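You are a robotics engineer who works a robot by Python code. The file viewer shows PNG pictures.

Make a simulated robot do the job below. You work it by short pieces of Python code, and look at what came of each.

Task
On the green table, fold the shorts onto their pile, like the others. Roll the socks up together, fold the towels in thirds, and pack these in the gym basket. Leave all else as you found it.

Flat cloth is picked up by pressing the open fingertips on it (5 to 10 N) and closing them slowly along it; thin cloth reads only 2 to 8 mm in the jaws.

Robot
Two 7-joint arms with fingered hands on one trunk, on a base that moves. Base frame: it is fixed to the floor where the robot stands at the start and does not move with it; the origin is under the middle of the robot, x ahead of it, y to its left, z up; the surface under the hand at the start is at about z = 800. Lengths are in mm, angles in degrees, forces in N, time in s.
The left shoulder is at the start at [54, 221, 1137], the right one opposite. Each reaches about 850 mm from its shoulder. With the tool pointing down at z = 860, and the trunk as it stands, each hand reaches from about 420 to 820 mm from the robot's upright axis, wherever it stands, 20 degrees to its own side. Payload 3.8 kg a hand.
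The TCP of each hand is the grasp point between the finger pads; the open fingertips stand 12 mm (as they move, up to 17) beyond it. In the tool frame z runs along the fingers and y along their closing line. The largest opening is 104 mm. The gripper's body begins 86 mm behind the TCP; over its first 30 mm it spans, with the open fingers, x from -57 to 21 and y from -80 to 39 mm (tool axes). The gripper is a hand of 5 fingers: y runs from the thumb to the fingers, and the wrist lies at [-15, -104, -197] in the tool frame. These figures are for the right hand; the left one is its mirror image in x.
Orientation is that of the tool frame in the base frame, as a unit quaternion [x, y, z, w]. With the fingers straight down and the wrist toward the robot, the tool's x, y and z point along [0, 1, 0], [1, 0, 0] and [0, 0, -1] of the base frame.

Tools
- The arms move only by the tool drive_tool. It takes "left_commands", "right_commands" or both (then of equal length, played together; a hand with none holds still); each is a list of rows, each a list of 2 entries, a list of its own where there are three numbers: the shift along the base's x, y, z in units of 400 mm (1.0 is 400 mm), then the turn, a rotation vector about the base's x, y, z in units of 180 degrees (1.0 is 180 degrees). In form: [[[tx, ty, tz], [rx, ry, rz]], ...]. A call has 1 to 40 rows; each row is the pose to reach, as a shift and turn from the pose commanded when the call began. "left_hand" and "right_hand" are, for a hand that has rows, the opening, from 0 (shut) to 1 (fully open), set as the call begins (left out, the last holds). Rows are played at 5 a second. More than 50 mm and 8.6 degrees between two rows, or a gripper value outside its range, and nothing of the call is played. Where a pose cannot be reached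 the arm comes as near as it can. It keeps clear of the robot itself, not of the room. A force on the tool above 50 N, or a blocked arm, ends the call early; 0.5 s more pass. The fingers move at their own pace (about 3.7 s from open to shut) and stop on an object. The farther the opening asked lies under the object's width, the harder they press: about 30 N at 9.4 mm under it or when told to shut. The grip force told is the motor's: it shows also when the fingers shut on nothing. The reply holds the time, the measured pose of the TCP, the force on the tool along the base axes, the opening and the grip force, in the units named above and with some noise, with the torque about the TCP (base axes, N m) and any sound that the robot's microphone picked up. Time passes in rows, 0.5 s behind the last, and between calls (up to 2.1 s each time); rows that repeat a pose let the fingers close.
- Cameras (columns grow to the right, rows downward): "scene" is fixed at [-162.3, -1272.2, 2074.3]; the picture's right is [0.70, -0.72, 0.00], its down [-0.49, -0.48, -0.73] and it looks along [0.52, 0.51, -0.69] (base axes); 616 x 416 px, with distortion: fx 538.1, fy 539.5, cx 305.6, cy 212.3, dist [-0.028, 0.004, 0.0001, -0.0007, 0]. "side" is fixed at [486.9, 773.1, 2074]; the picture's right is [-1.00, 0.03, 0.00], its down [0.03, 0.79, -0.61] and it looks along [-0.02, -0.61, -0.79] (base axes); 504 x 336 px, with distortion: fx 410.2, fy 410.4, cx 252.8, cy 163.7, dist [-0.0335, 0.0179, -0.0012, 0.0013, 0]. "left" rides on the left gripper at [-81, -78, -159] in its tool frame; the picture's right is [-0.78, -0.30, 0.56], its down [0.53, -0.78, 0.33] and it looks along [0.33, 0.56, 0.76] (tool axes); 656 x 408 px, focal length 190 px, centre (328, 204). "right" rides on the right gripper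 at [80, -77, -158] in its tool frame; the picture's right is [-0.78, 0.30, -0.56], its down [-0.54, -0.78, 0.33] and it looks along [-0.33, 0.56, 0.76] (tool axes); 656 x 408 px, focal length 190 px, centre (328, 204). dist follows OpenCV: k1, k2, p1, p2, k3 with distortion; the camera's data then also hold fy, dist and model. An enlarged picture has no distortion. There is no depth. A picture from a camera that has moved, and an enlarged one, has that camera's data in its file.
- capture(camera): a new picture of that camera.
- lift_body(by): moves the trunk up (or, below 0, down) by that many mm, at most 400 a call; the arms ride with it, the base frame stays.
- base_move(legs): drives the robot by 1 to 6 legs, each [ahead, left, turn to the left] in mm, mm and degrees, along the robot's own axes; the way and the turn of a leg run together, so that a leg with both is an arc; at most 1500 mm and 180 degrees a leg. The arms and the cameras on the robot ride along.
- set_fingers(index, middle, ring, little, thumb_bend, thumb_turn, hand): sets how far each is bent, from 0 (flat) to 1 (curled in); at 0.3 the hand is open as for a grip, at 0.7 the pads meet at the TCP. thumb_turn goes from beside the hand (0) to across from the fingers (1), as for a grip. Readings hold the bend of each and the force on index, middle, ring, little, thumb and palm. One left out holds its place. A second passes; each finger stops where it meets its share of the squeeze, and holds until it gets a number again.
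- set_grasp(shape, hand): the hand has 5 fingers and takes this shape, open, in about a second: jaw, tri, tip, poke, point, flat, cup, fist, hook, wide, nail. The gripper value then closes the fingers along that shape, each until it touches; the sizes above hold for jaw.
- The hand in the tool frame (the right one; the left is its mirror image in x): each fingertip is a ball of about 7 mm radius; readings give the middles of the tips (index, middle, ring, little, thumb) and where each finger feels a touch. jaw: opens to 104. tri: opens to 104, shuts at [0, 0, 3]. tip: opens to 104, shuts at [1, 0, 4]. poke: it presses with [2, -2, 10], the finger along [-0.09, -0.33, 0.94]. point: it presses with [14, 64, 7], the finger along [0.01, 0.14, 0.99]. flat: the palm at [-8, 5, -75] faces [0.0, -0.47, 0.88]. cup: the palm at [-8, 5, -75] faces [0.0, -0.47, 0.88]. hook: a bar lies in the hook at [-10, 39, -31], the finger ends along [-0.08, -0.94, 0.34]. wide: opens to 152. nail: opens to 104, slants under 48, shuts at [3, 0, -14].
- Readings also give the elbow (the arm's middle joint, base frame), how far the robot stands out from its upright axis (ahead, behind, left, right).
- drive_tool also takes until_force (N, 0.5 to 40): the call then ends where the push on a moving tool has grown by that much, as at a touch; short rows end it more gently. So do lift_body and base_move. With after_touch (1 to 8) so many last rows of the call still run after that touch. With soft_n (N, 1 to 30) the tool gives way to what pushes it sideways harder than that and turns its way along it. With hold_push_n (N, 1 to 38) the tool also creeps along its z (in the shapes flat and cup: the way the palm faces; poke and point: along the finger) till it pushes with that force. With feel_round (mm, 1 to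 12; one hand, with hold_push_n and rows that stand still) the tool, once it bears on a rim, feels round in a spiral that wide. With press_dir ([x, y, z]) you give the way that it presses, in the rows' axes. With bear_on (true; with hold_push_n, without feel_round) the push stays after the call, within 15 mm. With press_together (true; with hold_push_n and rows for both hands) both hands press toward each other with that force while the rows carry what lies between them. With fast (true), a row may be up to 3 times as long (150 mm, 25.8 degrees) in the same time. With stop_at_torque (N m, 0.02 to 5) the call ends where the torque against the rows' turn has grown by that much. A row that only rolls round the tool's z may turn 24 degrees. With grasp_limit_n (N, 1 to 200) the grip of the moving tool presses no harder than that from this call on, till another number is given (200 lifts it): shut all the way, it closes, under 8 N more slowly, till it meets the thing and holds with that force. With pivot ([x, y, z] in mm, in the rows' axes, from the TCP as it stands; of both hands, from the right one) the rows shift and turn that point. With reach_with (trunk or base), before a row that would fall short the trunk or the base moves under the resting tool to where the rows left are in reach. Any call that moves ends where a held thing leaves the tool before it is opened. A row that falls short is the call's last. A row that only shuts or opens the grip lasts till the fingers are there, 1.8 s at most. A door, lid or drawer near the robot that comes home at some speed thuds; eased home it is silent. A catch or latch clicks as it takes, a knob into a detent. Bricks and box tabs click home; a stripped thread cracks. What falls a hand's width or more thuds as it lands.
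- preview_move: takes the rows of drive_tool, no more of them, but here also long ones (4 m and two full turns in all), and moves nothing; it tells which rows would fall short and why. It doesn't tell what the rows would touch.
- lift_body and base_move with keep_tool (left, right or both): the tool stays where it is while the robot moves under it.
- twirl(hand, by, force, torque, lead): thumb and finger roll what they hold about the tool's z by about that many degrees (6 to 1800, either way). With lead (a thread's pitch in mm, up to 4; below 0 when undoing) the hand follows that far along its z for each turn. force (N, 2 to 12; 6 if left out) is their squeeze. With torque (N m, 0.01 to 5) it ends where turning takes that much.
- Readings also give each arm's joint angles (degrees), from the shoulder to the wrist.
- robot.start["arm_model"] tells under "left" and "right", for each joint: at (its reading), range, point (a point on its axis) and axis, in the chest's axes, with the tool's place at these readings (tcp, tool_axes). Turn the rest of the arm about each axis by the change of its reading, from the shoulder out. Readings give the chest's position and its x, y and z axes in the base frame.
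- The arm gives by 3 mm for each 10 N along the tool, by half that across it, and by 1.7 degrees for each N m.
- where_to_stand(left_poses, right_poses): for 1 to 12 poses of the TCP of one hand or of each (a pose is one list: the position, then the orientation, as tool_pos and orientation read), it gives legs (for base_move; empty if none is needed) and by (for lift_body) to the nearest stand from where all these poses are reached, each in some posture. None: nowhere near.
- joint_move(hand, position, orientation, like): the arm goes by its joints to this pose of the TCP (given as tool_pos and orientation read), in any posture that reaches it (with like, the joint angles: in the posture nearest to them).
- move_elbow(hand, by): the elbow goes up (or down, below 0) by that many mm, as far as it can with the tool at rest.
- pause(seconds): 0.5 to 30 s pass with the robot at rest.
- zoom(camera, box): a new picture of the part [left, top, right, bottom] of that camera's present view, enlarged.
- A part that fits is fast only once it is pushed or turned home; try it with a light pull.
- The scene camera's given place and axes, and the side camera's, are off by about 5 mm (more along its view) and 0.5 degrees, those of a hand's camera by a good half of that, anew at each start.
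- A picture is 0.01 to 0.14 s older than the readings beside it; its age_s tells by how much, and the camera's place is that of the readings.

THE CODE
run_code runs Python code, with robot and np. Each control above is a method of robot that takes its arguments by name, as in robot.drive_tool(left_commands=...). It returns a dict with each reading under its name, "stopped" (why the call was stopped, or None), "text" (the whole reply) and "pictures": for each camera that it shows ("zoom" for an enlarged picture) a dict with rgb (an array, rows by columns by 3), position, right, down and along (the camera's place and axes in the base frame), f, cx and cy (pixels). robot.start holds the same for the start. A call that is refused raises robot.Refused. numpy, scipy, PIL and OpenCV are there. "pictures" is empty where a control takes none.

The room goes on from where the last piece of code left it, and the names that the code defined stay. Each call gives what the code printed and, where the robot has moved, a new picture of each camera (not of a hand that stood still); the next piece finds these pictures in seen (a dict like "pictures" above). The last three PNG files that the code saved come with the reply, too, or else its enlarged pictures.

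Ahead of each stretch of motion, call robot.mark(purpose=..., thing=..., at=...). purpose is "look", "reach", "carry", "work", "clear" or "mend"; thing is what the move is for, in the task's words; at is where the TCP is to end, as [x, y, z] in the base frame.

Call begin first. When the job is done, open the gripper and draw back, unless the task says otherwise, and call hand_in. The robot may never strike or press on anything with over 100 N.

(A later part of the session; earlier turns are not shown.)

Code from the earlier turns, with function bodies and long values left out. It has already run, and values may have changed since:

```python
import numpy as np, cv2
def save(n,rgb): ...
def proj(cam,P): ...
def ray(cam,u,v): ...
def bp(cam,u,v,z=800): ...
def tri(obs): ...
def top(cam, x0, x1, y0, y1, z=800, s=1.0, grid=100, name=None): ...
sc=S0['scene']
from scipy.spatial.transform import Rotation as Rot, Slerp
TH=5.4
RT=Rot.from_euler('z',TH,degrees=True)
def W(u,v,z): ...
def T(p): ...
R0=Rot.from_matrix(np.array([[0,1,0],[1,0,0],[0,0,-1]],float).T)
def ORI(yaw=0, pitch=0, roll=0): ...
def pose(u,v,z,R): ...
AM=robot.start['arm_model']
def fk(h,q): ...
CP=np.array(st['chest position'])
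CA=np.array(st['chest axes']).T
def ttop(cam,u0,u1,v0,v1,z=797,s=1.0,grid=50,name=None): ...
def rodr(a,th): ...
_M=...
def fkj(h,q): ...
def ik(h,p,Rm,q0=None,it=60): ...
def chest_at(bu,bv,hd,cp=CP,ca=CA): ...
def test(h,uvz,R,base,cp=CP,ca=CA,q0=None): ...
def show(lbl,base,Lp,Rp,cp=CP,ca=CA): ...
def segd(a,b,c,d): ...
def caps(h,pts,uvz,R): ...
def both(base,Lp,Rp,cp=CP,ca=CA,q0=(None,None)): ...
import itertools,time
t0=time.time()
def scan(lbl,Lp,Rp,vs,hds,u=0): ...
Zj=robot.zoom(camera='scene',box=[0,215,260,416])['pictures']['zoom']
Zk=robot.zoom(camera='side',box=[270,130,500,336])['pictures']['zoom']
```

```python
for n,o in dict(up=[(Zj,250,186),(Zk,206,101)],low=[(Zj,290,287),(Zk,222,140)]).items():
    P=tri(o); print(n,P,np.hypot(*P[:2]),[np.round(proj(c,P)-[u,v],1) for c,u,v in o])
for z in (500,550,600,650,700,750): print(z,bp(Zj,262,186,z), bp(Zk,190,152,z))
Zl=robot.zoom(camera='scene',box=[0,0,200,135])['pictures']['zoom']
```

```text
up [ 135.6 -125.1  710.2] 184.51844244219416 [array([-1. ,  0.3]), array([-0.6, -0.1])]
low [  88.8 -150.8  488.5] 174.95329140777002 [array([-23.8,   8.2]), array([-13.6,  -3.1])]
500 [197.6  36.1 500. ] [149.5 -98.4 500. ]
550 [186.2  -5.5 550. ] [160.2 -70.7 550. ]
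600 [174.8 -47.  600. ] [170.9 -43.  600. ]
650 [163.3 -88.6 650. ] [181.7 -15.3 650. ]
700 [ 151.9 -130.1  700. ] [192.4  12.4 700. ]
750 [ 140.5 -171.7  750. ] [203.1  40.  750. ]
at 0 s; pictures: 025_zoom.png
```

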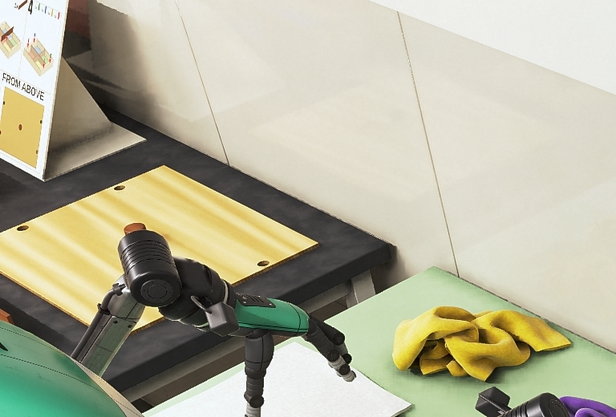

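```python
from scipy.interpolate import PchipInterpolator, CubicSpline
ST=dict(robot.start)
def upd(r):
    global ST
    for k,v in r.items():
        if k not in ('pictures',): ST[k]=v
    return r
def cur(h):
    return T(ST[h+'_tool_pos']), Rot.from_quat(ST[h+'_orientation'])
def ypr(R):
    e=(RT.inv()*R*R0.inv()).as_euler('ZXY',degrees=True); return np.array([e[0],-e[2],e[1]])
def basepose():
    x,y,hd=ST['robot x, y, heading']; p=T([x,y,0]); return p[0],p[1],hd-TH
def chest_rel():
    u,v,hd=basepose(); Rb=Rot.from_euler('z',TH+hd,degrees=True).as_matrix()
    return Rb.T@(np.array(ST['chest position'])-W(u,v,0)), Rb.T@np.array(ST['chest axes']).T
def rep(r=None,hands=('left','right')):
    if r is not None and r.get('stopped'): print('STOPPED:',r['stopped'])
    for h in hands:
        p,R=cur(h); print(h,p,'ypr',ypr(R),'F',T(ST[h+'_force']),'gap',ST[h+'_finger_gap'],'gf',ST[h+'_gripper_force'],'ff',ST[h+'_finger forces'],'q',np.round(ST[h+'_joint angles']).astype(int),'elb',np.round(T(ST[h+'_elbow'])))
    print('t',ST['clock'],'base',np.array(basepose()),'chest',chest_rel()[0], 'snd' ,[l for l in (r or {}).get('text','').split('\n') if 'sound' in l.lower() or 'heard' in l.lower()])
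def pathfn(p0,R0_,wps):
    # wps: list of (uvz, R[, s]); smooth curve through them
    P=np.array([p0]+[w[0] for w in wps],float); Rs=[R0_]
    for w in wps: Rs.append(w[1] if w[1] is not None else Rs[-1])
    if len(wps[0])>2: s=np.array([0]+[w[2] for w in wps],float)
    else:
        d=[max(np.linalg.norm(P[i+1]-P[i]),5.0*np.degrees((Rs[i+1]*Rs[i].inv()).magnitude()),1e-3) for i in range(len(wps))]
        s=np.r_[0,np.cumsum(d)]; s/=s[-1]
    f=PchipInterpolator(s,P,axis=0); sl=Slerp(s,Rot.concatenate(Rs))
    return lambda t:(f(t),sl(np.clip(t,0,1)))
def ease(n,a=0.22,b=0.22):
    t=(np.arange(400)+.5)/400; v=np.ones(400)
    if a>0: v=np.minimum(v,0.25+0.75*t/a)
    if b>0: v=np.minimum(v,0.25+0.75*(1-t)/b)
    c=np.r_[0,np.cumsum(v)]; c/=c[-1]
    return np.interp(np.arange(1,n+1)/n,np.linspace(0,1,401),c)
def mkrows(L=None,R=None,step=40,rot=7.5,n=None,hold=0,ez=(.22,.22),frm=None):
    fs={}
    for h,w in (('left',L),('right',R)):
        if w is not None:
            p0,r0=cur(h) if frm is None or h not in frm else frm[h]; fs[h]=(p0,r0,pathfn(p0,r0,w))
    for N in range(n or 1,200):
        ts=ease(N,*ez); ok=True; out={}
        for h,(p0,r0,f) in fs.items():
            P,Rr=f(ts); dp=np.diff(np.vstack([p0,P]),axis=0); RR=Rot.concatenate([r0,Rr])
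            da=np.degrees((RR[1:]*RR[:-1].inv()).magnitude())
            if np.linalg.norm(dp,axis=1).max()>step or da.max()>rot: ok=False;break
            rows=[[list(map(float,RT.apply(P[i]-p0)/400)),list(map(float,(Rr[i]*r0.inv()).as_rotvec()/np.pi))] for i in range(N)]
            out[h+'_commands']=rows+[rows[-1]]*hold
        if ok: return out
def go(L=None,R=None,lh=None,rh=None,step=40,rot=7.5,n=None,hold=0,ez=(.22,.22),quiet=False,**kw):
    a=mkrows(L,R,step,rot,n,hold,ez)
    if lh is not None: a['left_hand']=lh
    if rh is not None: a['right_hand']=rh
    r=upd(robot.drive_tool(**a,**kw))
    if not quiet or r['stopped']: rep(r,[h for h,w in (('left',L),('right',R)) if w is not None])
    return r
def pv(L=None,R=None,step=45,rot=8):
    a=mkrows(L,R,step,rot); n=len(list(a.values())[0])
    if n>40: a=mkrows(L,R,step*n/36,rot*n/36)
    r=robot.preview_move(**a); print('preview',n,'rows:',r['text']); return r
def leg_to(u,v,hd):
    u0,v0,h0=basepose(); d=Rot.from_euler('z',-h0,degrees=True).apply([u-u0,v-v0,0])[:2]; th=np.radians(hd-h0)
    if abs(th)>1e-3:
        V=np.array([[np.sin(th),-(1-np.cos(th))],[1-np.cos(th),np.sin(th)]])/th; d=np.linalg.solve(V,d)
    return [float(d[0]),float(d[1]),float(hd-h0)]
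def goto(u,v,hd,**kw):
    r=upd(robot.base_move(legs=[leg_to(u,v,hd)],**kw)); rep(r); return r
def mark(p,thing,uvz): robot.mark(purpose=p,thing=thing,at=[float(x) for x in W(*uvz)])
print(both((0,-10,-30),((722,-103,805),ORI(-18)),((352,-8,805),ORI(5))), both((0,-10,-30),((690,-93,805),ORI(-18)),((385,-8,805),ORI(5))))
for v in (-10,-50,-90): print(v,both((0,v,-30),((722,-103,805),ORI(-18)),((352,-8,805),ORI(5))),both((0,v,-30),((690,-150,900),ORI(-18,0,5)),((385,-150,980),ORI(5,0,15))),both((0,v-285,-30),((690,-495,815),ORI(-18,0,20)),((385,-580,815),ORI(0,0,35))))
```

```text
(47, 28, 55) (44, 25, 60)
-10 (47, 28, 55) (34, 22, 134) (35, 40, 147)
-50 (47, 20, 36) (34, 22, 134) (34, 36, 147)
-90 (48, 13, 18) (35, 24, 134) (33, 33, 147)
at 0 s; pictures: none, as the robot has not moved
```

```python
mark('reach','shorts',(722,-103,860))
goto(-5,-10,-30)
Lw=[((722,-103,865),ORI(-18))]; Rw=[((352,-8,865),ORI(5))]
pv(Lw+[((722,-103,808),ORI(-18))],Rw+[((352,-8,808),ORI(5))])
```

```text
left [ 544.6   56.3 1021.6] ypr [-31.2  -0.4  -0. ] F [ 0.1  0.1 -0.1] gap 103.6 gf 0.0 ff [0.0, 0.0, 0.0, 0.0, 0.1, 0.0] q [  26   54   14  129   58 -104   24] elb [342. 319. 985.]
right [ 471.7 -367.4  955.5] ypr [-30.9  -0.1  -0.2] F [-0.1  0.  -0.1] gap 103.6 gf 0.1 ff [0.0, 0.0, 0.0, 0.1, 0.0, 0.0] q [ 74  26 -57  96  38 -92  53] elb [  92. -449. 1037.]
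t 1.8 base [ -9.  -10.2 -31. ] chest [  16.8    2.5 1142.7] snd []
preview 18 rows: every row is in reach
left fingertips at the last pose, as now bent (base frame): [[784.0, -53.0, 805.0], [788.0, -37.0, 804.0], [793.0, -20.0, 808.0], [793.0, -5.0, 827.0], [671.0, -22.0, 806.0]]
right fingertips at the last pose, as now bent (base frame): [[407.0, 41.0, 805.0], [411.0, 25.0, 804.0], [414.0, 8.0, 808.0], [415.0, -7.0, 827.0], [293.0, 14.0, 806.0]]
at 2 s; pictures: scene, right, left, side
```

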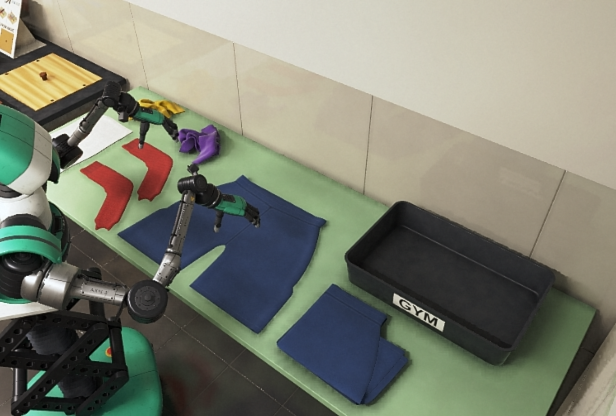

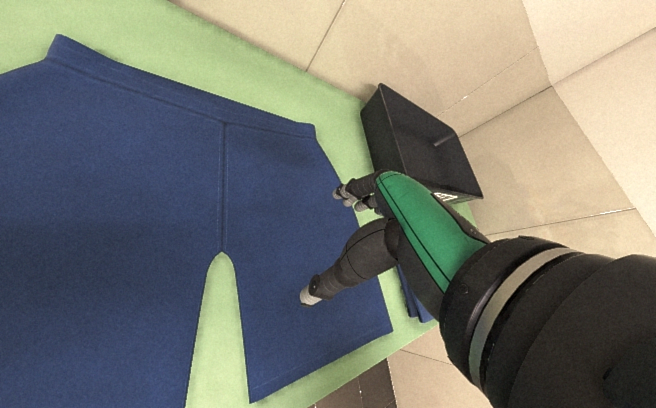

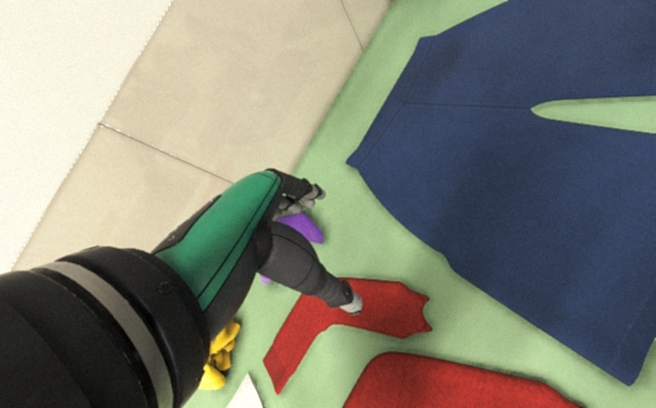

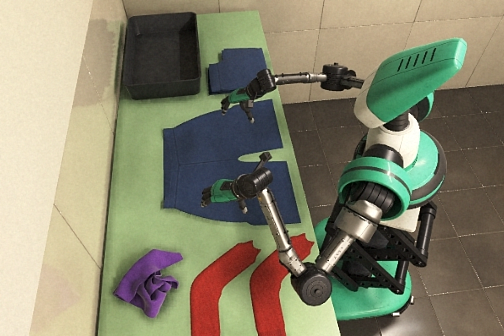

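```python
P1=dict(seen)
go([((722,-103,850),ORI(-18))],[((400,-150,915),ORI(-10)),((352,-8,850),ORI(3))],lh=0.8,rh=0.8)
print(ST['left_fingertips'],ST['right_fingertips'])
def cap(c): return robot.capture(camera=c)['pictures'][c]
cl=cap('left');cr=cap('right')
a=ttop(cl,250,850,-400,100,z=800,s=1.2); b=ttop(cr,250,850,-400,100,z=800,s=1.2)
save('a.png',np.hstack([a,b]))
a=ttop(P1['left'],250,850,-650,100,z=800,s=1); b=ttop(P1['right'],250,850,-650,100,z=800,s=1)
save('b.png',np.hstack([a,b]))
```

```text
left [ 722.1 -102.9  850.1] ypr [-17.9  -0.3   0.1] F [-0.1  0.1 -0.2] gap 83.6 gf 0.0 ff [0.0, 0.0, 0.0, 0.0, 0.1, 0.0] q [ 53  29 -27  76  24 -75  28] elb [394. 163. 970.]
right [352.3  -8.  850.1] ypr [ 3.  -0.2  0. ] F [-0.  -0.2  0. ] gap 83.6 gf 0.0 ff [0.1, 0.1, 0.0, 0.0, 0.0, 0.0] q [ 62   1 -85 114  23 -93  66] elb [ 143. -329.  966.]
t 5.0 base [ -9.  -10.2 -30.9] chest [  17.     2.2 1143. ] snd []
[[-5.4, 49.0, 4.7], [10.6, 49.0, 4.9], [26.5, 49.5, 0.8], [41.6, 47.9, -15.4], [0.1, -48.8, 3.2]] [[6.4, 48.2, 3.7], [-11.0, 47.6, 3.7], [-26.4, 48.7, 0.3], [-42.7, 49.2, -14.8], [0.2, -48.9, 2.6]]
at 5 s; pictures: scene, right, left, side, a.png, b.png
```

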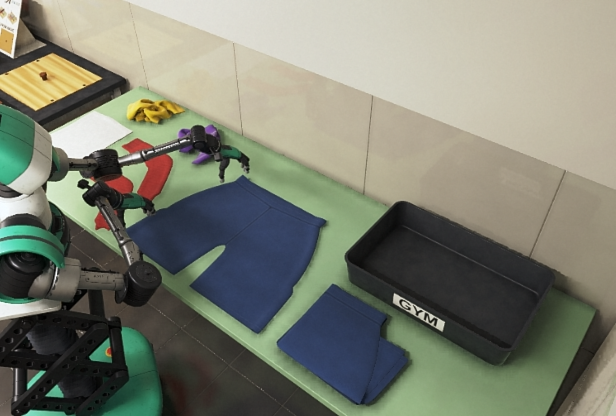

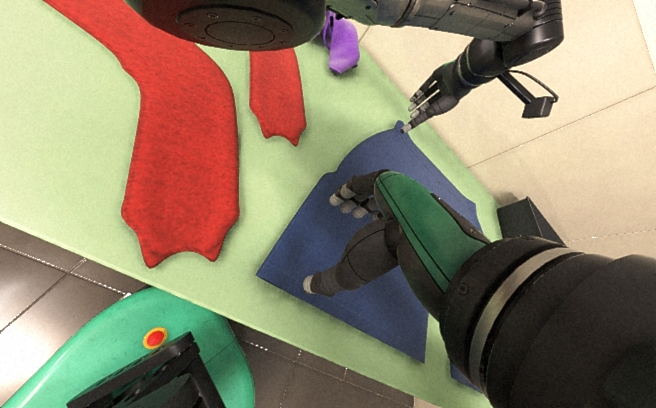

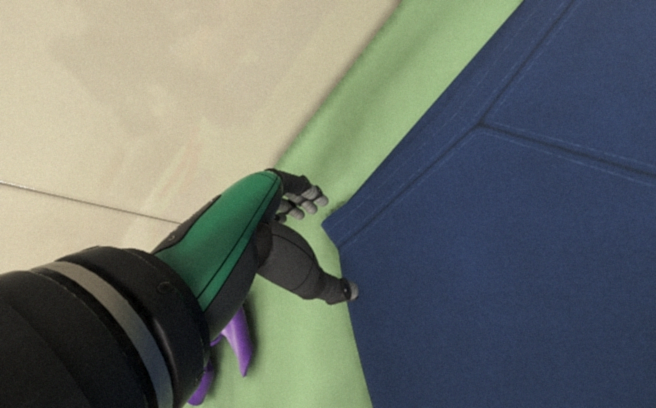

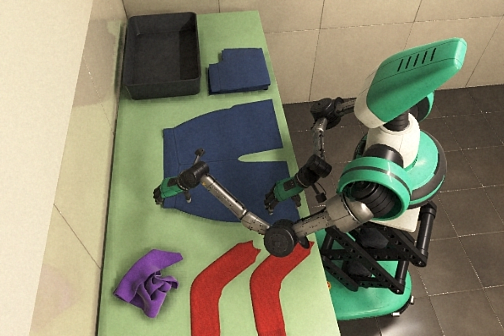

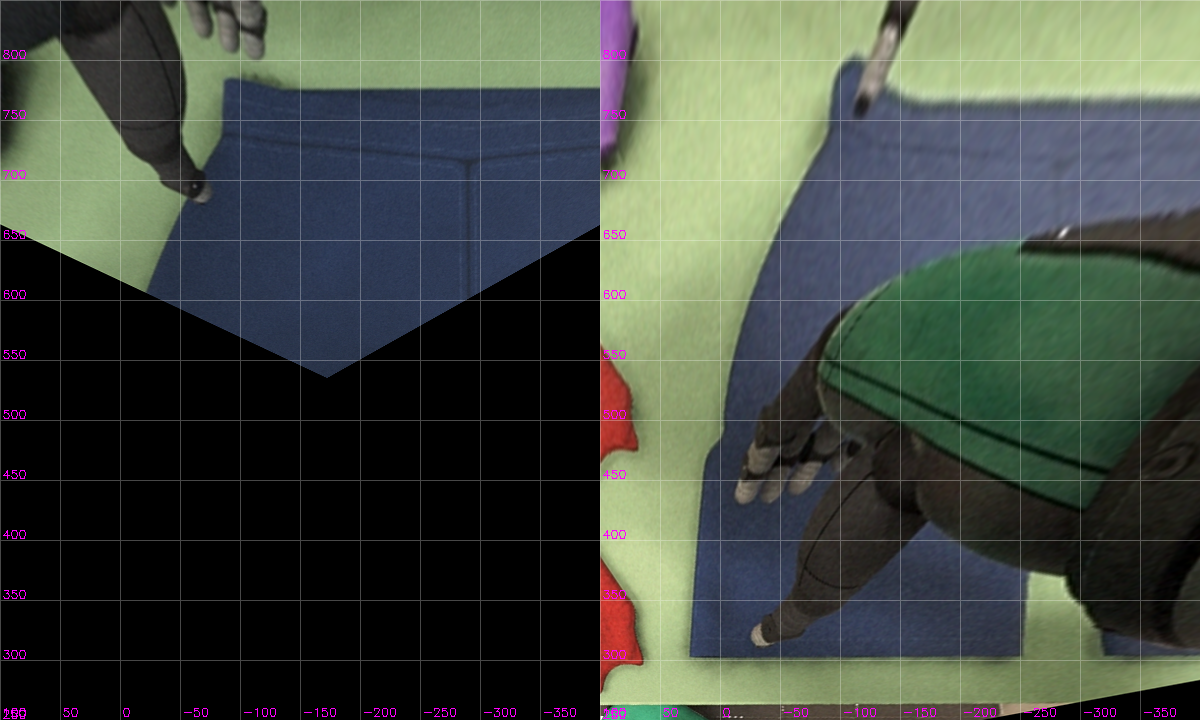

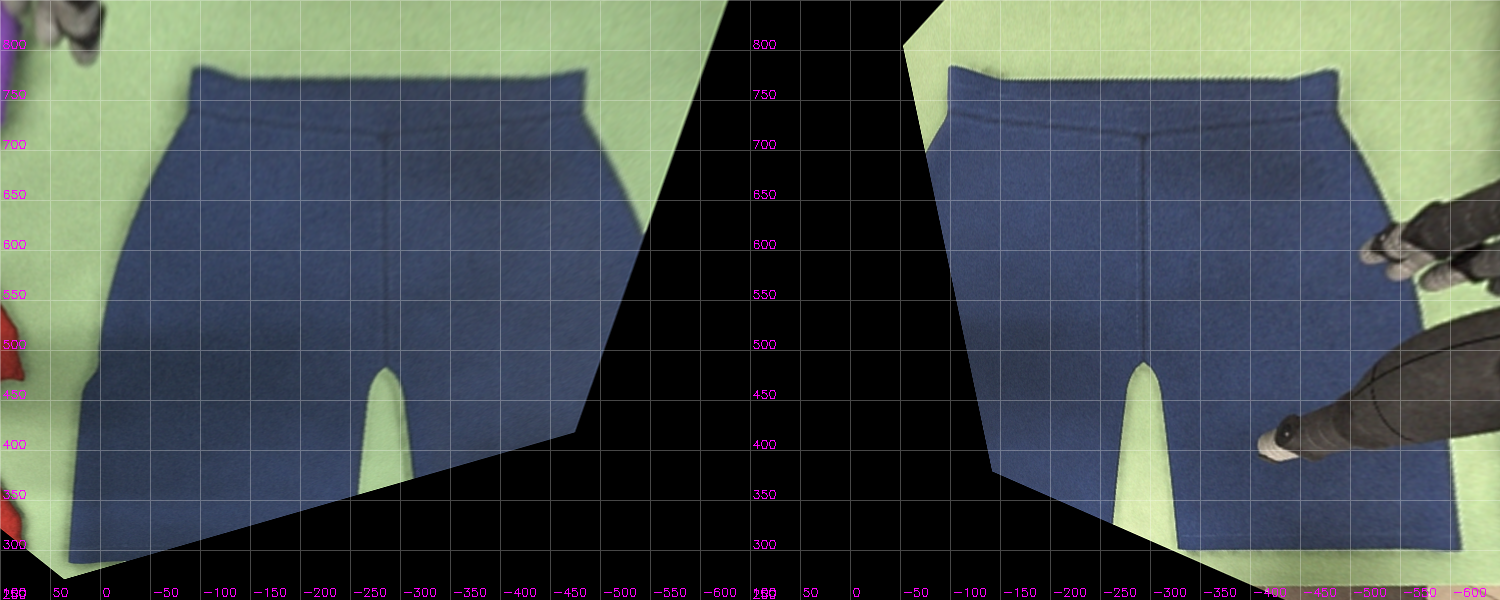

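```python
mark('reach','shorts',(716,-93,808))
go([((716,-93,826),ORI(-20),.4),((716,-93,798),ORI(-20),1)],[((363,1,826),ORI(0),.4),((363,1,798),ORI(0),1)],step=8,ez=(0,0),until_force=4)
```

```text
STOPPED: stopped in row 9 (left hand): the force on the tool changed by as much as was asked; the commanded pose now lies on the row's line, as far along as the tool got
left [716.2 -93.8 814.7] ypr [-19.9   0.3  -0.1] F [0.  0.1 2.2] gap 83.2 gf 0.0 ff [0.1, 0.1, 0.1, 0.0, 0.0, 0.0] q [ 48  30 -26  77  24 -70  27] elb [383. 176. 955.]
right [362.5   1.5 812.3] ypr [0.  0.1 0.2] F [0.1 0.2 0.9] gap 83.6 gf 0.1 ff [0.0, 0.0, 0.0, 0.0, 0.1, 0.0] q [ 59   0 -88 108  18 -90  68] elb [ 139. -315.  953.]
t 7.6 base [ -9.  -10.2 -30.9] chest [  16.5    2.1 1142.9] snd []
at 8 s; pictures: scene, right, left, side
```

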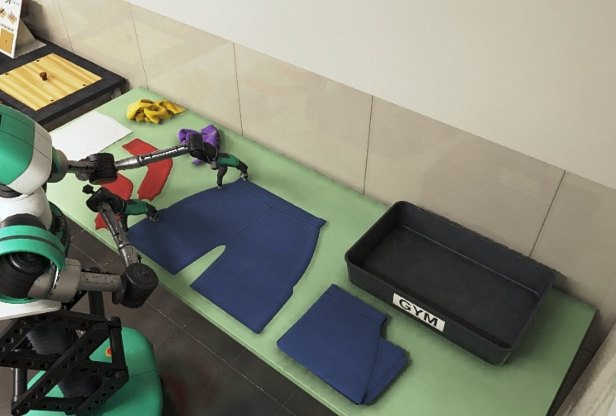

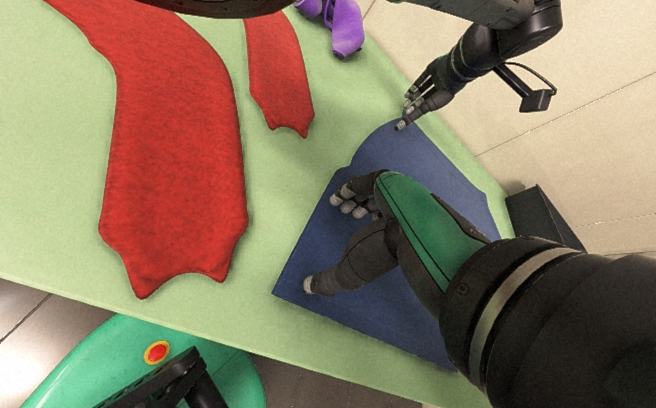

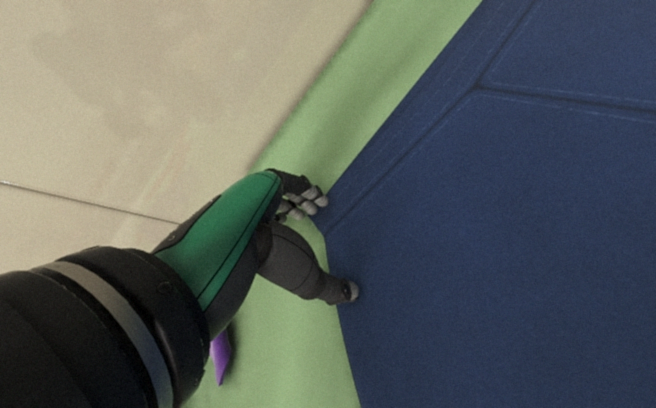

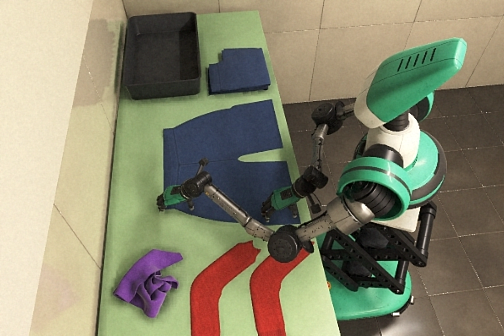

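```python
Z0=[[0.,0.,0.],[0.,0.,0.]]
def still(hands,n=3,**kw):
    r=upd(robot.drive_tool(**{h+'_commands':[Z0]*n for h in hands},**kw)); return r
def ydir(h):
    d=(RT.inv()*cur(h)[1]).apply([0,1,0]); d[2]=0; return d/np.linalg.norm(d)
def pinch(shifts,force=7,npress=4,n=None,extra=3,**kw):
    hs=list(shifts)
    if npress:
        r=still(hs,npress,hold_push_n=force); rep(r,hs)
    if n is None: n=int(np.ceil((max(ST[h+'_finger_gap'] for h in hs)-5)/28*5))
    a={}
    for h in hs:
        s=RT.apply(np.array(shifts[h],float))/400
        a[h+'_commands']=[[list(map(float,s*min(1,(i+1)/n))),[0,0,0]] for i in range(n+extra)]; a[h+'_hand']=0.0
    r=upd(robot.drive_tool(**a,hold_push_n=force,**kw)); rep(r,hs); return r
mark('reach','shorts',(686,-82,812))
r=pinch({'left':-30*ydir('left'),'right':30*ydir('right')})
print(r['text'])
```

```text
left [715.6 -94.3 813.6] ypr [-19.8   0.7  -0.1] F [0.1 0.9 7. ] gap 83.2 gf 0.1 ff [0.0, 0.1, 0.1, 0.1, 0.0, 0.1] q [ 48  30 -26  77  24 -70  27] elb [382. 176. 955.]
right [362.3   1.7 811.2] ypr [0.  0.4 0.2] F [-0.2 -0.3  6.3] gap 80.8 gf 0.1 ff [0.0, 0.0, 0.0, 0.0, 0.0, 0.1] q [ 59   0 -88 108  17 -90  68] elb [ 138. -316.  952.]
t 8.9 base [ -9.  -10.2 -30.9] chest [  15.7    1.7 1143.1] snd []
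left [686.2 -84.8 813.7] ypr [-19.9   0.3  -0.2] F [-2.8  0.4  6.9] gap 0.0 gf 30.8 ff [0.1, 0.0, 0.0, 0.0, 0.0, 0.0] q [ 43  33 -25  86  24 -73  30] elb [369. 198. 944.]
right [392.    1.7 812.6] ypr [0.2 0.2 0.3] F [ 1.2 -0.5  7.2] gap 0.0 gf 25.4 ff [0.1, 0.0, 0.0, 0.1, 0.0, 0.0] q [ 60  -2 -86 102  19 -87  66] elb [ 146. -307.  958.]
t 12.8 base [ -9.  -10.2 -30.9] chest [  15.6    1.6 1143. ] snd []
clock: 12.8
left_tool_pos: [691.1, -19.9, 813.7]
left_orientation: [0.791, 0.612, 0.0, 0.003]
left_force: [-2.8, 0.1, 6.9]
left_mean force: [-0.67, -0.55, 7.53]
left_moment: [-0.03, 0.11, -0.02]
left_finger_gap: 0.0
left_gripper_force: 30.8
left_shape: jaw
left_bend: [0.7, 0.72, 0.72, 0.72, 0.68, 1.0]
left_finger forces: [0.1, 0.0, 0.0, 0.0, 0.0, 0.0]
left_fingertips: [[-6.4, 1.6, 4.1], [13.4, 1.2, 2.4], [26.1, -0.4, 0.4], [41.5, 1.5, -12.2], [0.5, -12.3, 2.9]]
left_joint angles: [42.8, 33.1, -25.0, 85.8, 24.1, -72.7, 30.1]
left_elbow: [348.8, 231.8, 943.8]
right_tool_pos: [390.1, 38.6, 812.6]
right_orientation: [0.672, 0.741, 0.003, -0.001]
right_force: [1.2, -0.4, 7.2]
right_mean force: [0.29, -0.21, 7.09]
right_moment: [-0.08, 0.0, 0.0]
right_finger_gap: 0.0
right_gripper_force: 25.4
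right_shape: jaw
right_bend: [0.7, 0.7, 0.72, 0.72, 0.68, 1.0]
right_finger forces: [0.1, 0.0, 0.0, 0.1, 0.0, 0.0]
right_fingertips: [[6.4, 2.3, 3.5], [-10.8, 4.5, 5.0], [-27.3, -0.5, 0.6], [-42.0, 1.6, -11.9], [-0.2, -15.0, 3.9]]
right_joint angles: [60.2, -2.5, -86.0, 101.9, 18.8, -86.7, 65.5]
right_elbow: [173.8, -291.7, 958.1]
left joints allow a turn about the tool's z of: [90.0, -100.0]
right joints allow a turn about the tool's z of: [40.0, -140.0]
trunk travel left (down, up): [-216.0, 240.0]
robot x, y, heading: [-8.0, -11.0, -25.5]
stands out: [680.0, 360.0, 450.0, 340.0]
chest position: [6.8, -16.3, 1143.0]
chest axes: [[0.8938, -0.4225, -0.1505], [0.4274, 0.9041, 0.0007], [0.1358, -0.0649, 0.9886]]
at 13 s; pictures: scene, right, left, side
```

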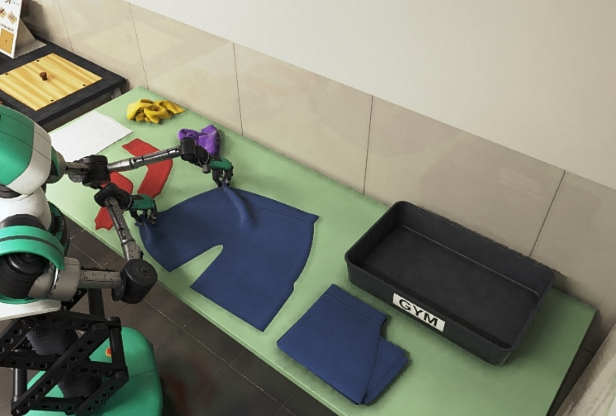

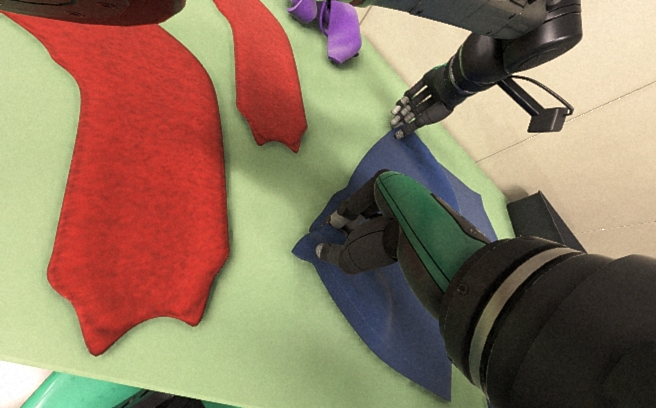

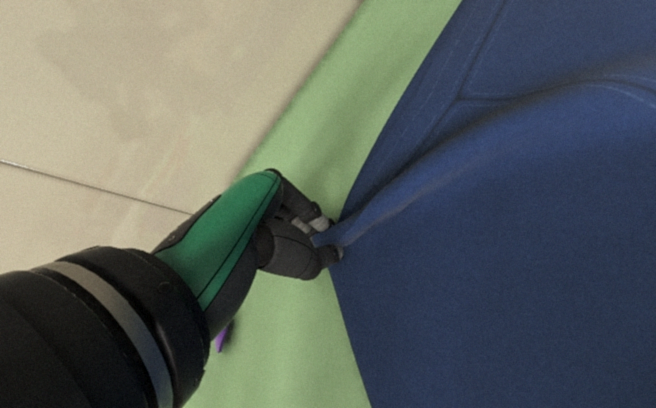

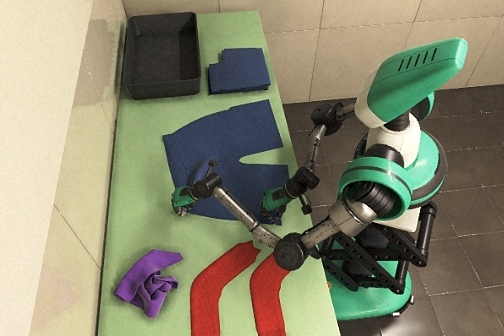

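```python
def zm(c,box): return robot.zoom(camera=c,box=list(box))['pictures']['zoom']
def pair(name,*zs):
    h=max(z['rgb'].shape[0] if isinstance(z,dict) else z.shape[0] for z in zs); ims=[]
    for z in zs:
        im=np.asarray(z['rgb'] if isinstance(z,dict) else z); ims.append(np.pad(im,((0,h-im.shape[0]),(0,4),(0,0))))
    save(name,np.hstack(ims))
pair('a.png',zm('left',[260,185,400,285]),zm('right',[270,190,410,290]))
z1=zm('scene',[110,160,340,345]); z2=zm('side',[150,90,310,240])
pair('b.png',ttop(z1,250,850,-650,100,z=801,s=1),ttop(z2,250,850,-650,100,z=801,s=1))
```

```text
at 13 s; pictures: a.png, b.png
```

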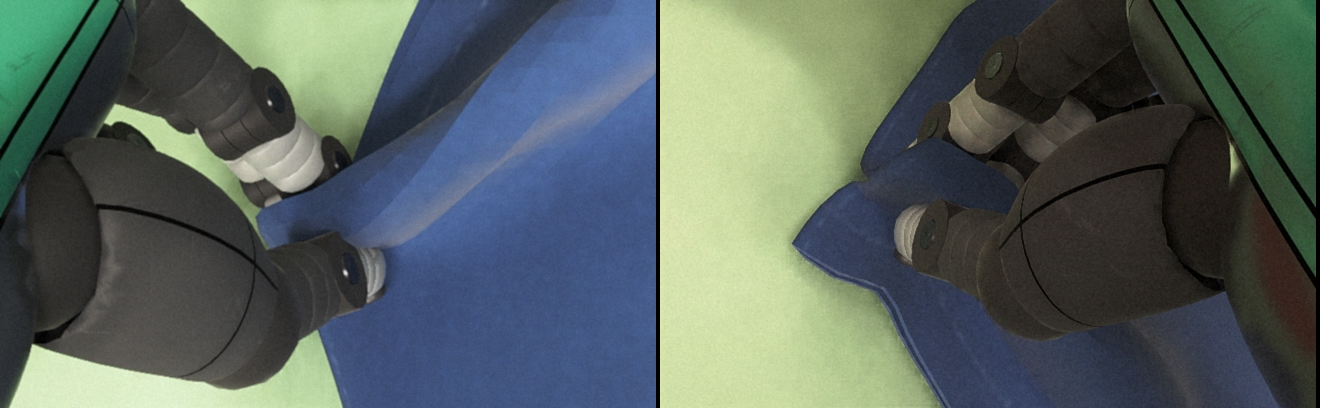

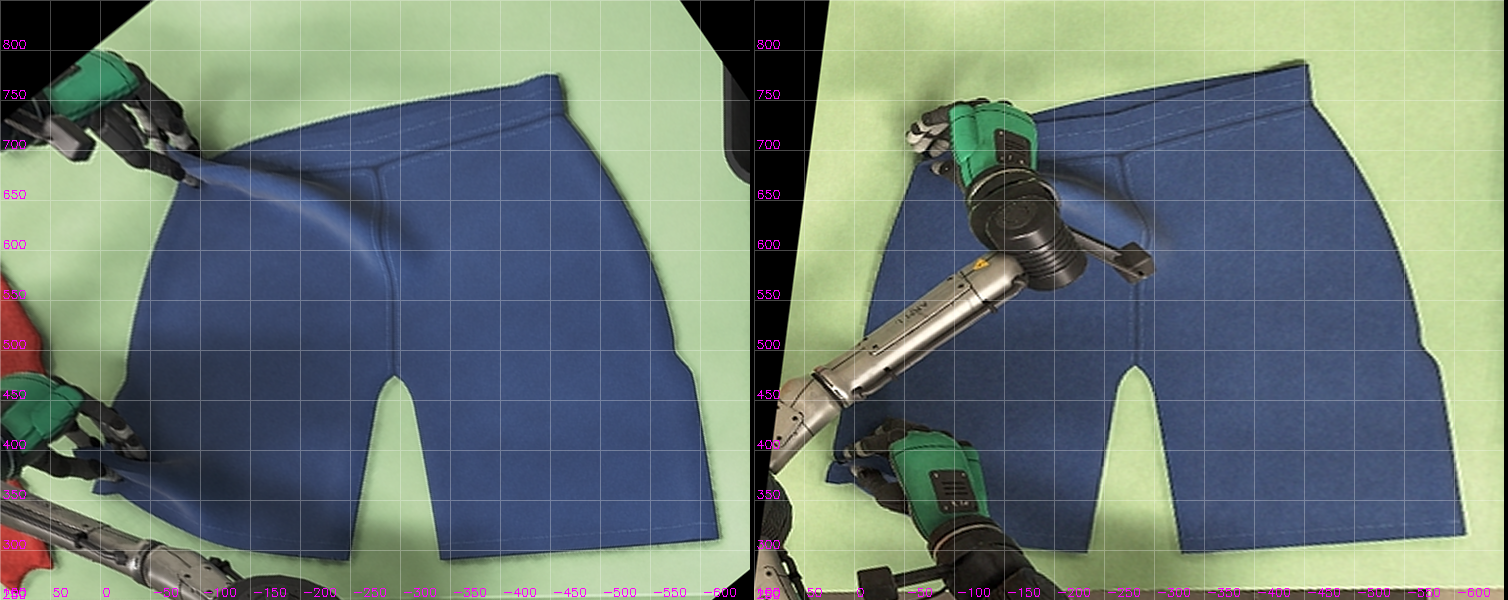

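```python
mark('work','shorts',(686,-140,905))
L1=[((686,-102,862),ORI(-20,0,2),.5),((686,-140,905),ORI(-20,0,6),1)]
R1=[((392,-50,912),ORI(0,0,6),.5),((392,-140,988),ORI(0,0,16),1)]
pv(L1,R1)
go(L1,R1,step=24)
```

```text
preview 7 rows: every row is in reach
left fingertips at the last pose, as now bent (base frame): [[698.0, -79.0, 897.0], [701.0, -66.0, 899.0], [704.0, -47.0, 904.0], [709.0, -34.0, 918.0], [685.0, -70.0, 898.0]]
right fingertips at the last pose, as now bent (base frame): [[406.0, -95.0, 982.0], [409.0, -115.0, 976.0], [406.0, -129.0, 976.0], [409.0, -147.0, 984.0], [393.0, -103.0, 981.0]]
left [ 686.8 -138.8  901.5] ypr [-20.   -0.1   6. ] F [-2.1 -0.2  0.5] gap 0.0 gf 29.8 ff [0.0, 0.0, 0.0, 0.0, 0.0, 0.1] q [ 58  26 -31  82  19 -87  30] elb [401. 136. 981.]
right [ 393.  -140.4  983.3] ypr [-0.2 -0.4 15.8] F [ 2.1  0.3 -1. ] gap 0.0 gf 30.4 ff [0.0, 0.1, 0.1, 0.1, 0.1, 0.0] q [ 68  21 -56 120  51 -88  54] elb [ 102. -423. 1005.]
t 16.2 base [ -9.  -10.2 -30.9] chest [  17.1    2.3 1142.7] snd []
at 16 s; pictures: scene, right, left, side
```

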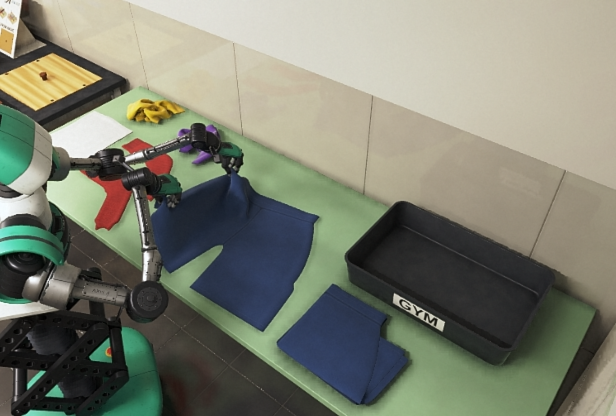

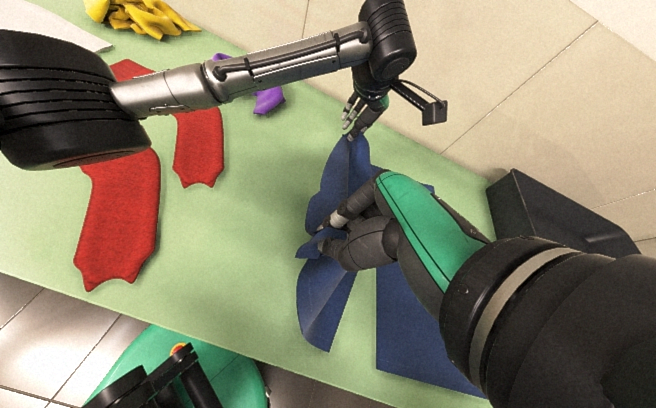

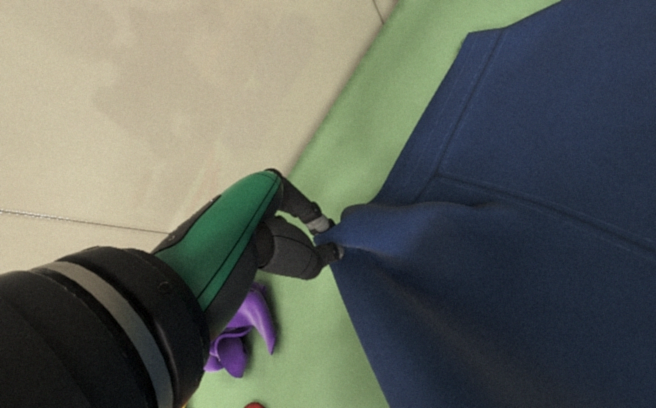

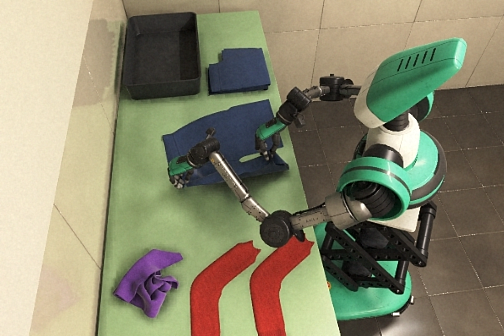

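```python
mark('work','shorts',(686,-409,902))
u,v,hd=basepose()
goto(u,v-270,hd)
z1=zm('scene',[140,150,370,345]); z2=zm('side',[150,70,310,220])
pair('a.png',z1,z2)
pair('b.png',ttop(z1,250,850,-650,-50,z=801,s=1),ttop(z2,250,850,-650,-50,z=801,s=1))
```

```text
left [ 684.1 -411.3  901. ] ypr [-20.   -0.1   6. ] F [-2.1 -0.2  0.2] gap 0.0 gf 30.6 ff [0.0, 0.1, 0.1, 0.0, 0.1, 0.0] q [ 58  26 -31  82  19 -87  30] elb [ 399. -134.  981.]
right [ 390.5 -412.6  983.2] ypr [-0.5 -0.4 15.9] F [ 1.7  0.2 -1. ] gap 0.0 gf 29.5 ff [0.1, 0.1, 0.0, 0.0, 0.0, 0.0] q [ 68  21 -56 120  51 -88  54] elb [  98. -693. 1005.]
t 18.6 base [  -6.6 -279.4  -30.6] chest [  14.2   -1.9 1142.5] snd []
at 19 s; pictures: scene, right, left, side, a.png, b.png
```

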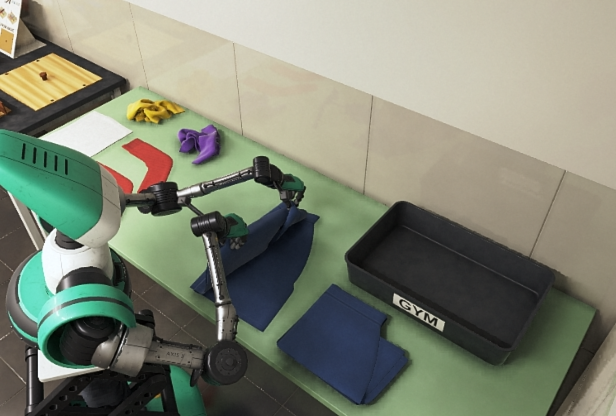

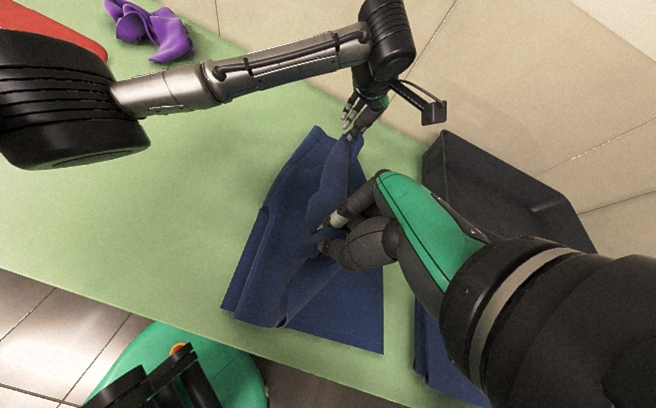

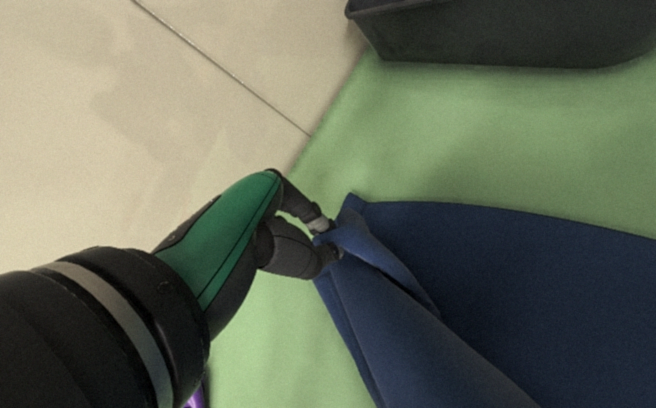

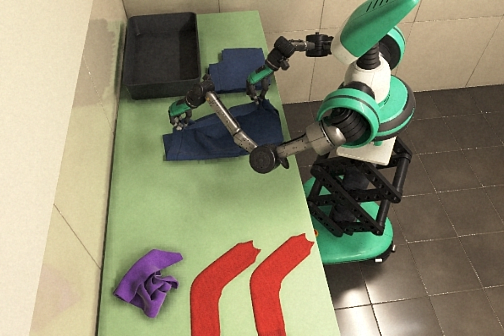

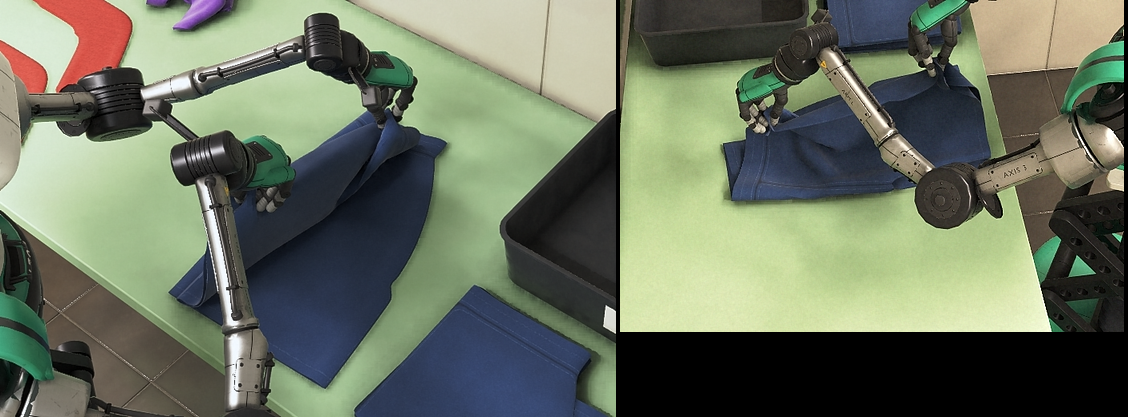

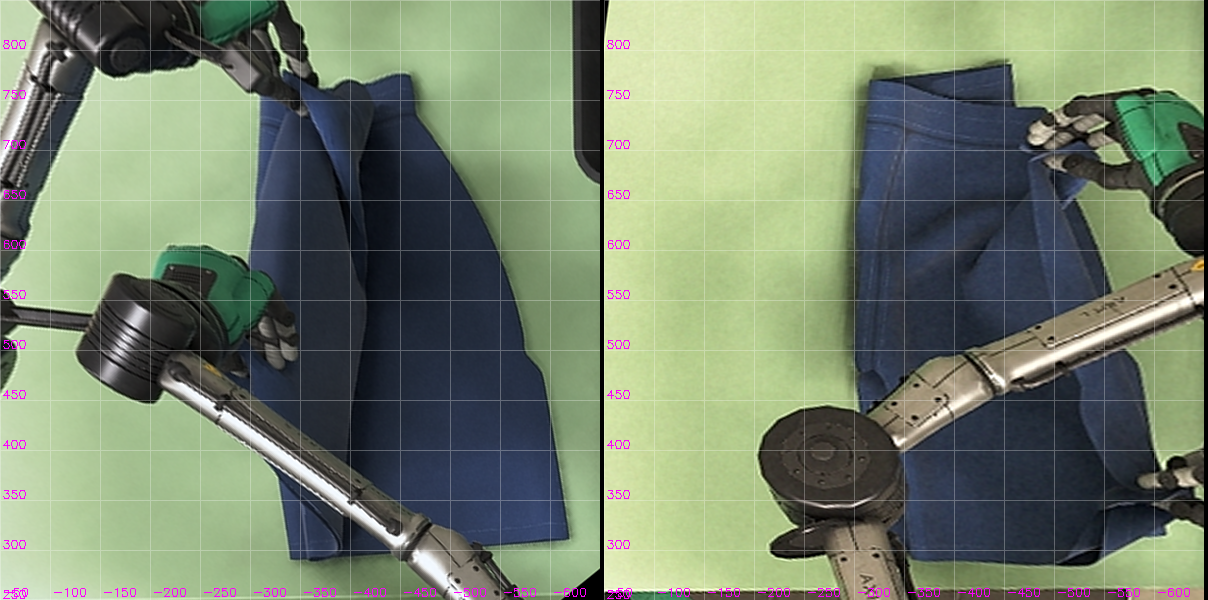

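```python
mark('work','shorts',(688,-458,824))
L1=[((686,-443,865),ORI(-18,0,20),.5),((688,-460,824),ORI(-16,0,32),1)]
R1=[((395,-512,925),ORI(0,0,36),.5),((399,-566,842),ORI(0,0,52),1)]
r=pv(L1,R1)
print(both(basepose(),L1[-1][:2],R1[-1][:2]))
if 'every row' in r['text']:
    go(L1,R1,step=22)
    z1=zm('scene',[140,150,370,345]); z2=zm('side',[150,70,310,220])
    pair('a.png',z1,z2)
    pair('b.png',ttop(z1,250,850,-650,-150,z=804,s=1.2),ttop(z2,250,850,-650,-150,z=804,s=1.2))
```

```text
preview 7 rows: every row is in reach
left fingertips at the last pose, as now bent (base frame): [[729.0, -395.0, 818.0], [731.0, -384.0, 825.0], [732.0, -369.0, 839.0], [735.0, -363.0, 857.0], [716.0, -388.0, 821.0]]
right fingertips at the last pose, as now bent (base frame): [[453.0, -516.0, 845.0], [453.0, -530.0, 829.0], [451.0, -541.0, 821.0], [454.0, -560.0, 817.0], [441.0, -523.0, 841.0]]
(31, 52, 123)
left [ 687.2 -459.6  826.2] ypr [-15.8   0.2  31.8] F [-3.3 -1.3  3.7] gap 0.0 gf 29.9 ff [0.0, 0.0, 0.1, 0.0, 0.0, 0.0] q [ 68   6 -50  48  -2 -84  35] elb [ 382. -243. 1006.]
right [ 399.2 -564.4  842.9] ypr [ 0.3  0.6 52. ] F [ 3.5  2.  -0.3] gap 0.0 gf 30.4 ff [0.1, 0.1, 0.1, 0.1, 0.0, 0.0] q [ 37  35 -34  92  92 -59   6] elb [ -34. -700.  929.]
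t 21.8 base [  -6.6 -279.   -30.6] chest [  12.8   -0.8 1142.6] snd []
at 22 s; pictures: scene, right, left, side, a.png, b.png
```

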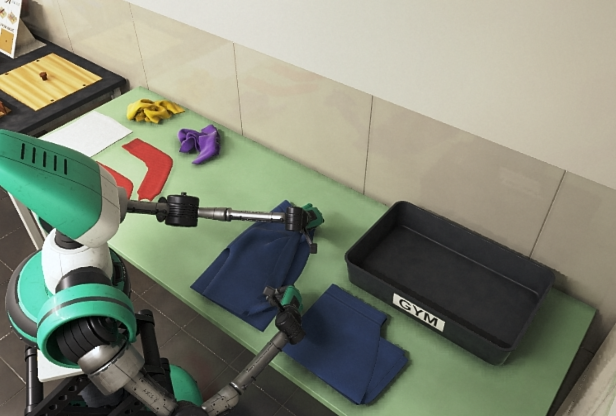

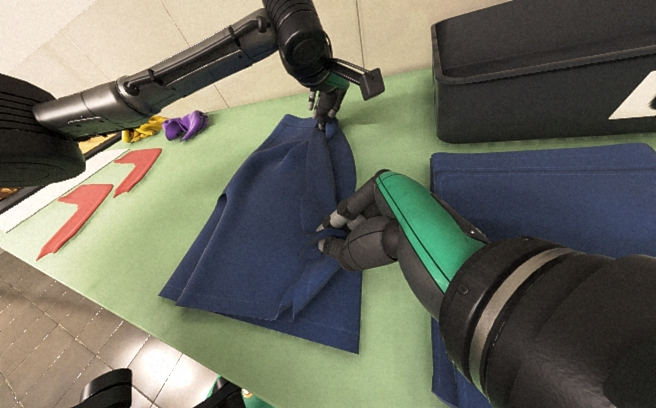

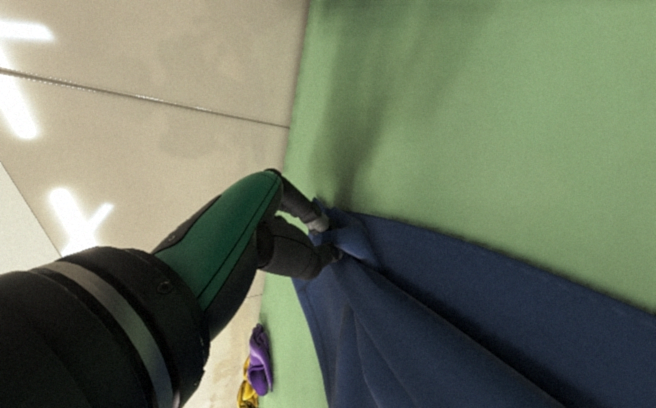

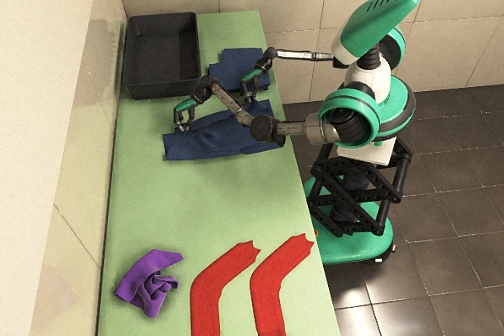

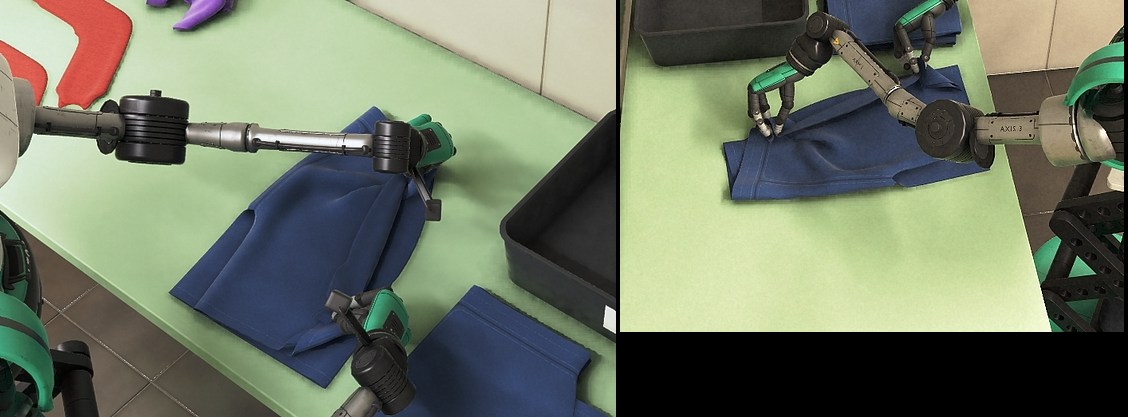

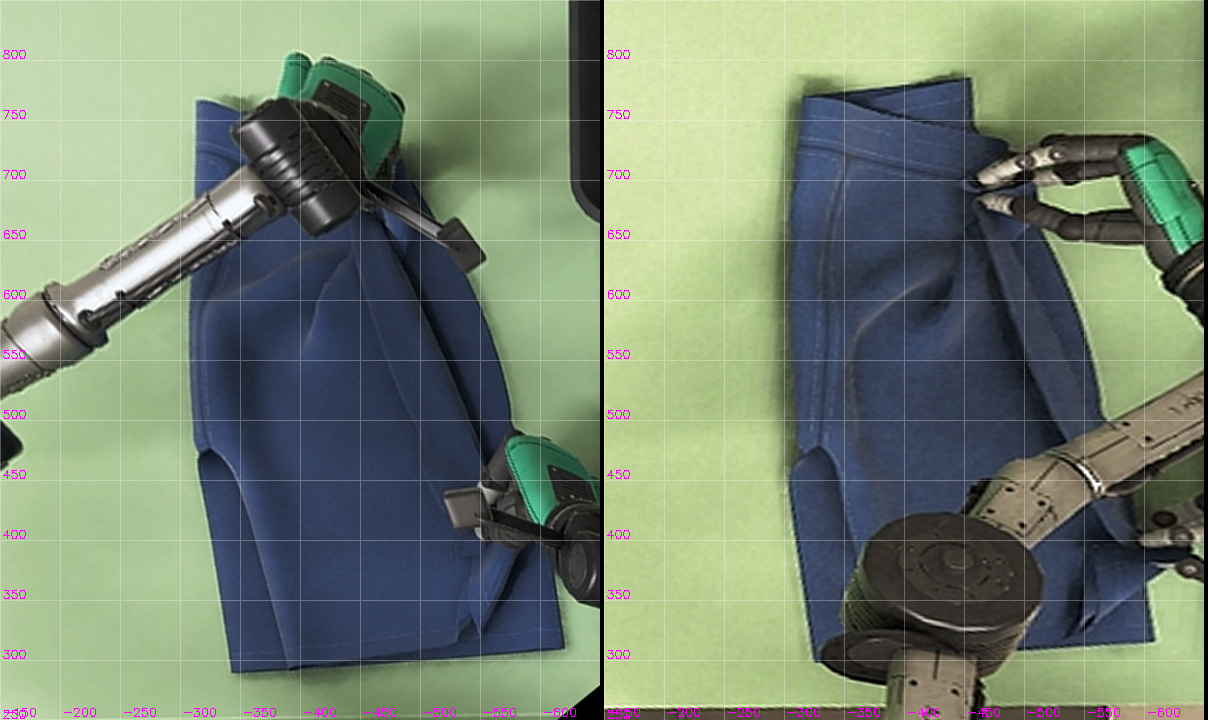

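```python
pair('a.png',zm('right',[240,90,400,200]),zm('right',[230,200,400,330]))
pair('b.png',zm('left',[260,170,440,300]),zm('scene',[215,255,320,335]))
```

```text
at 22 s; pictures: a.png, b.png
```

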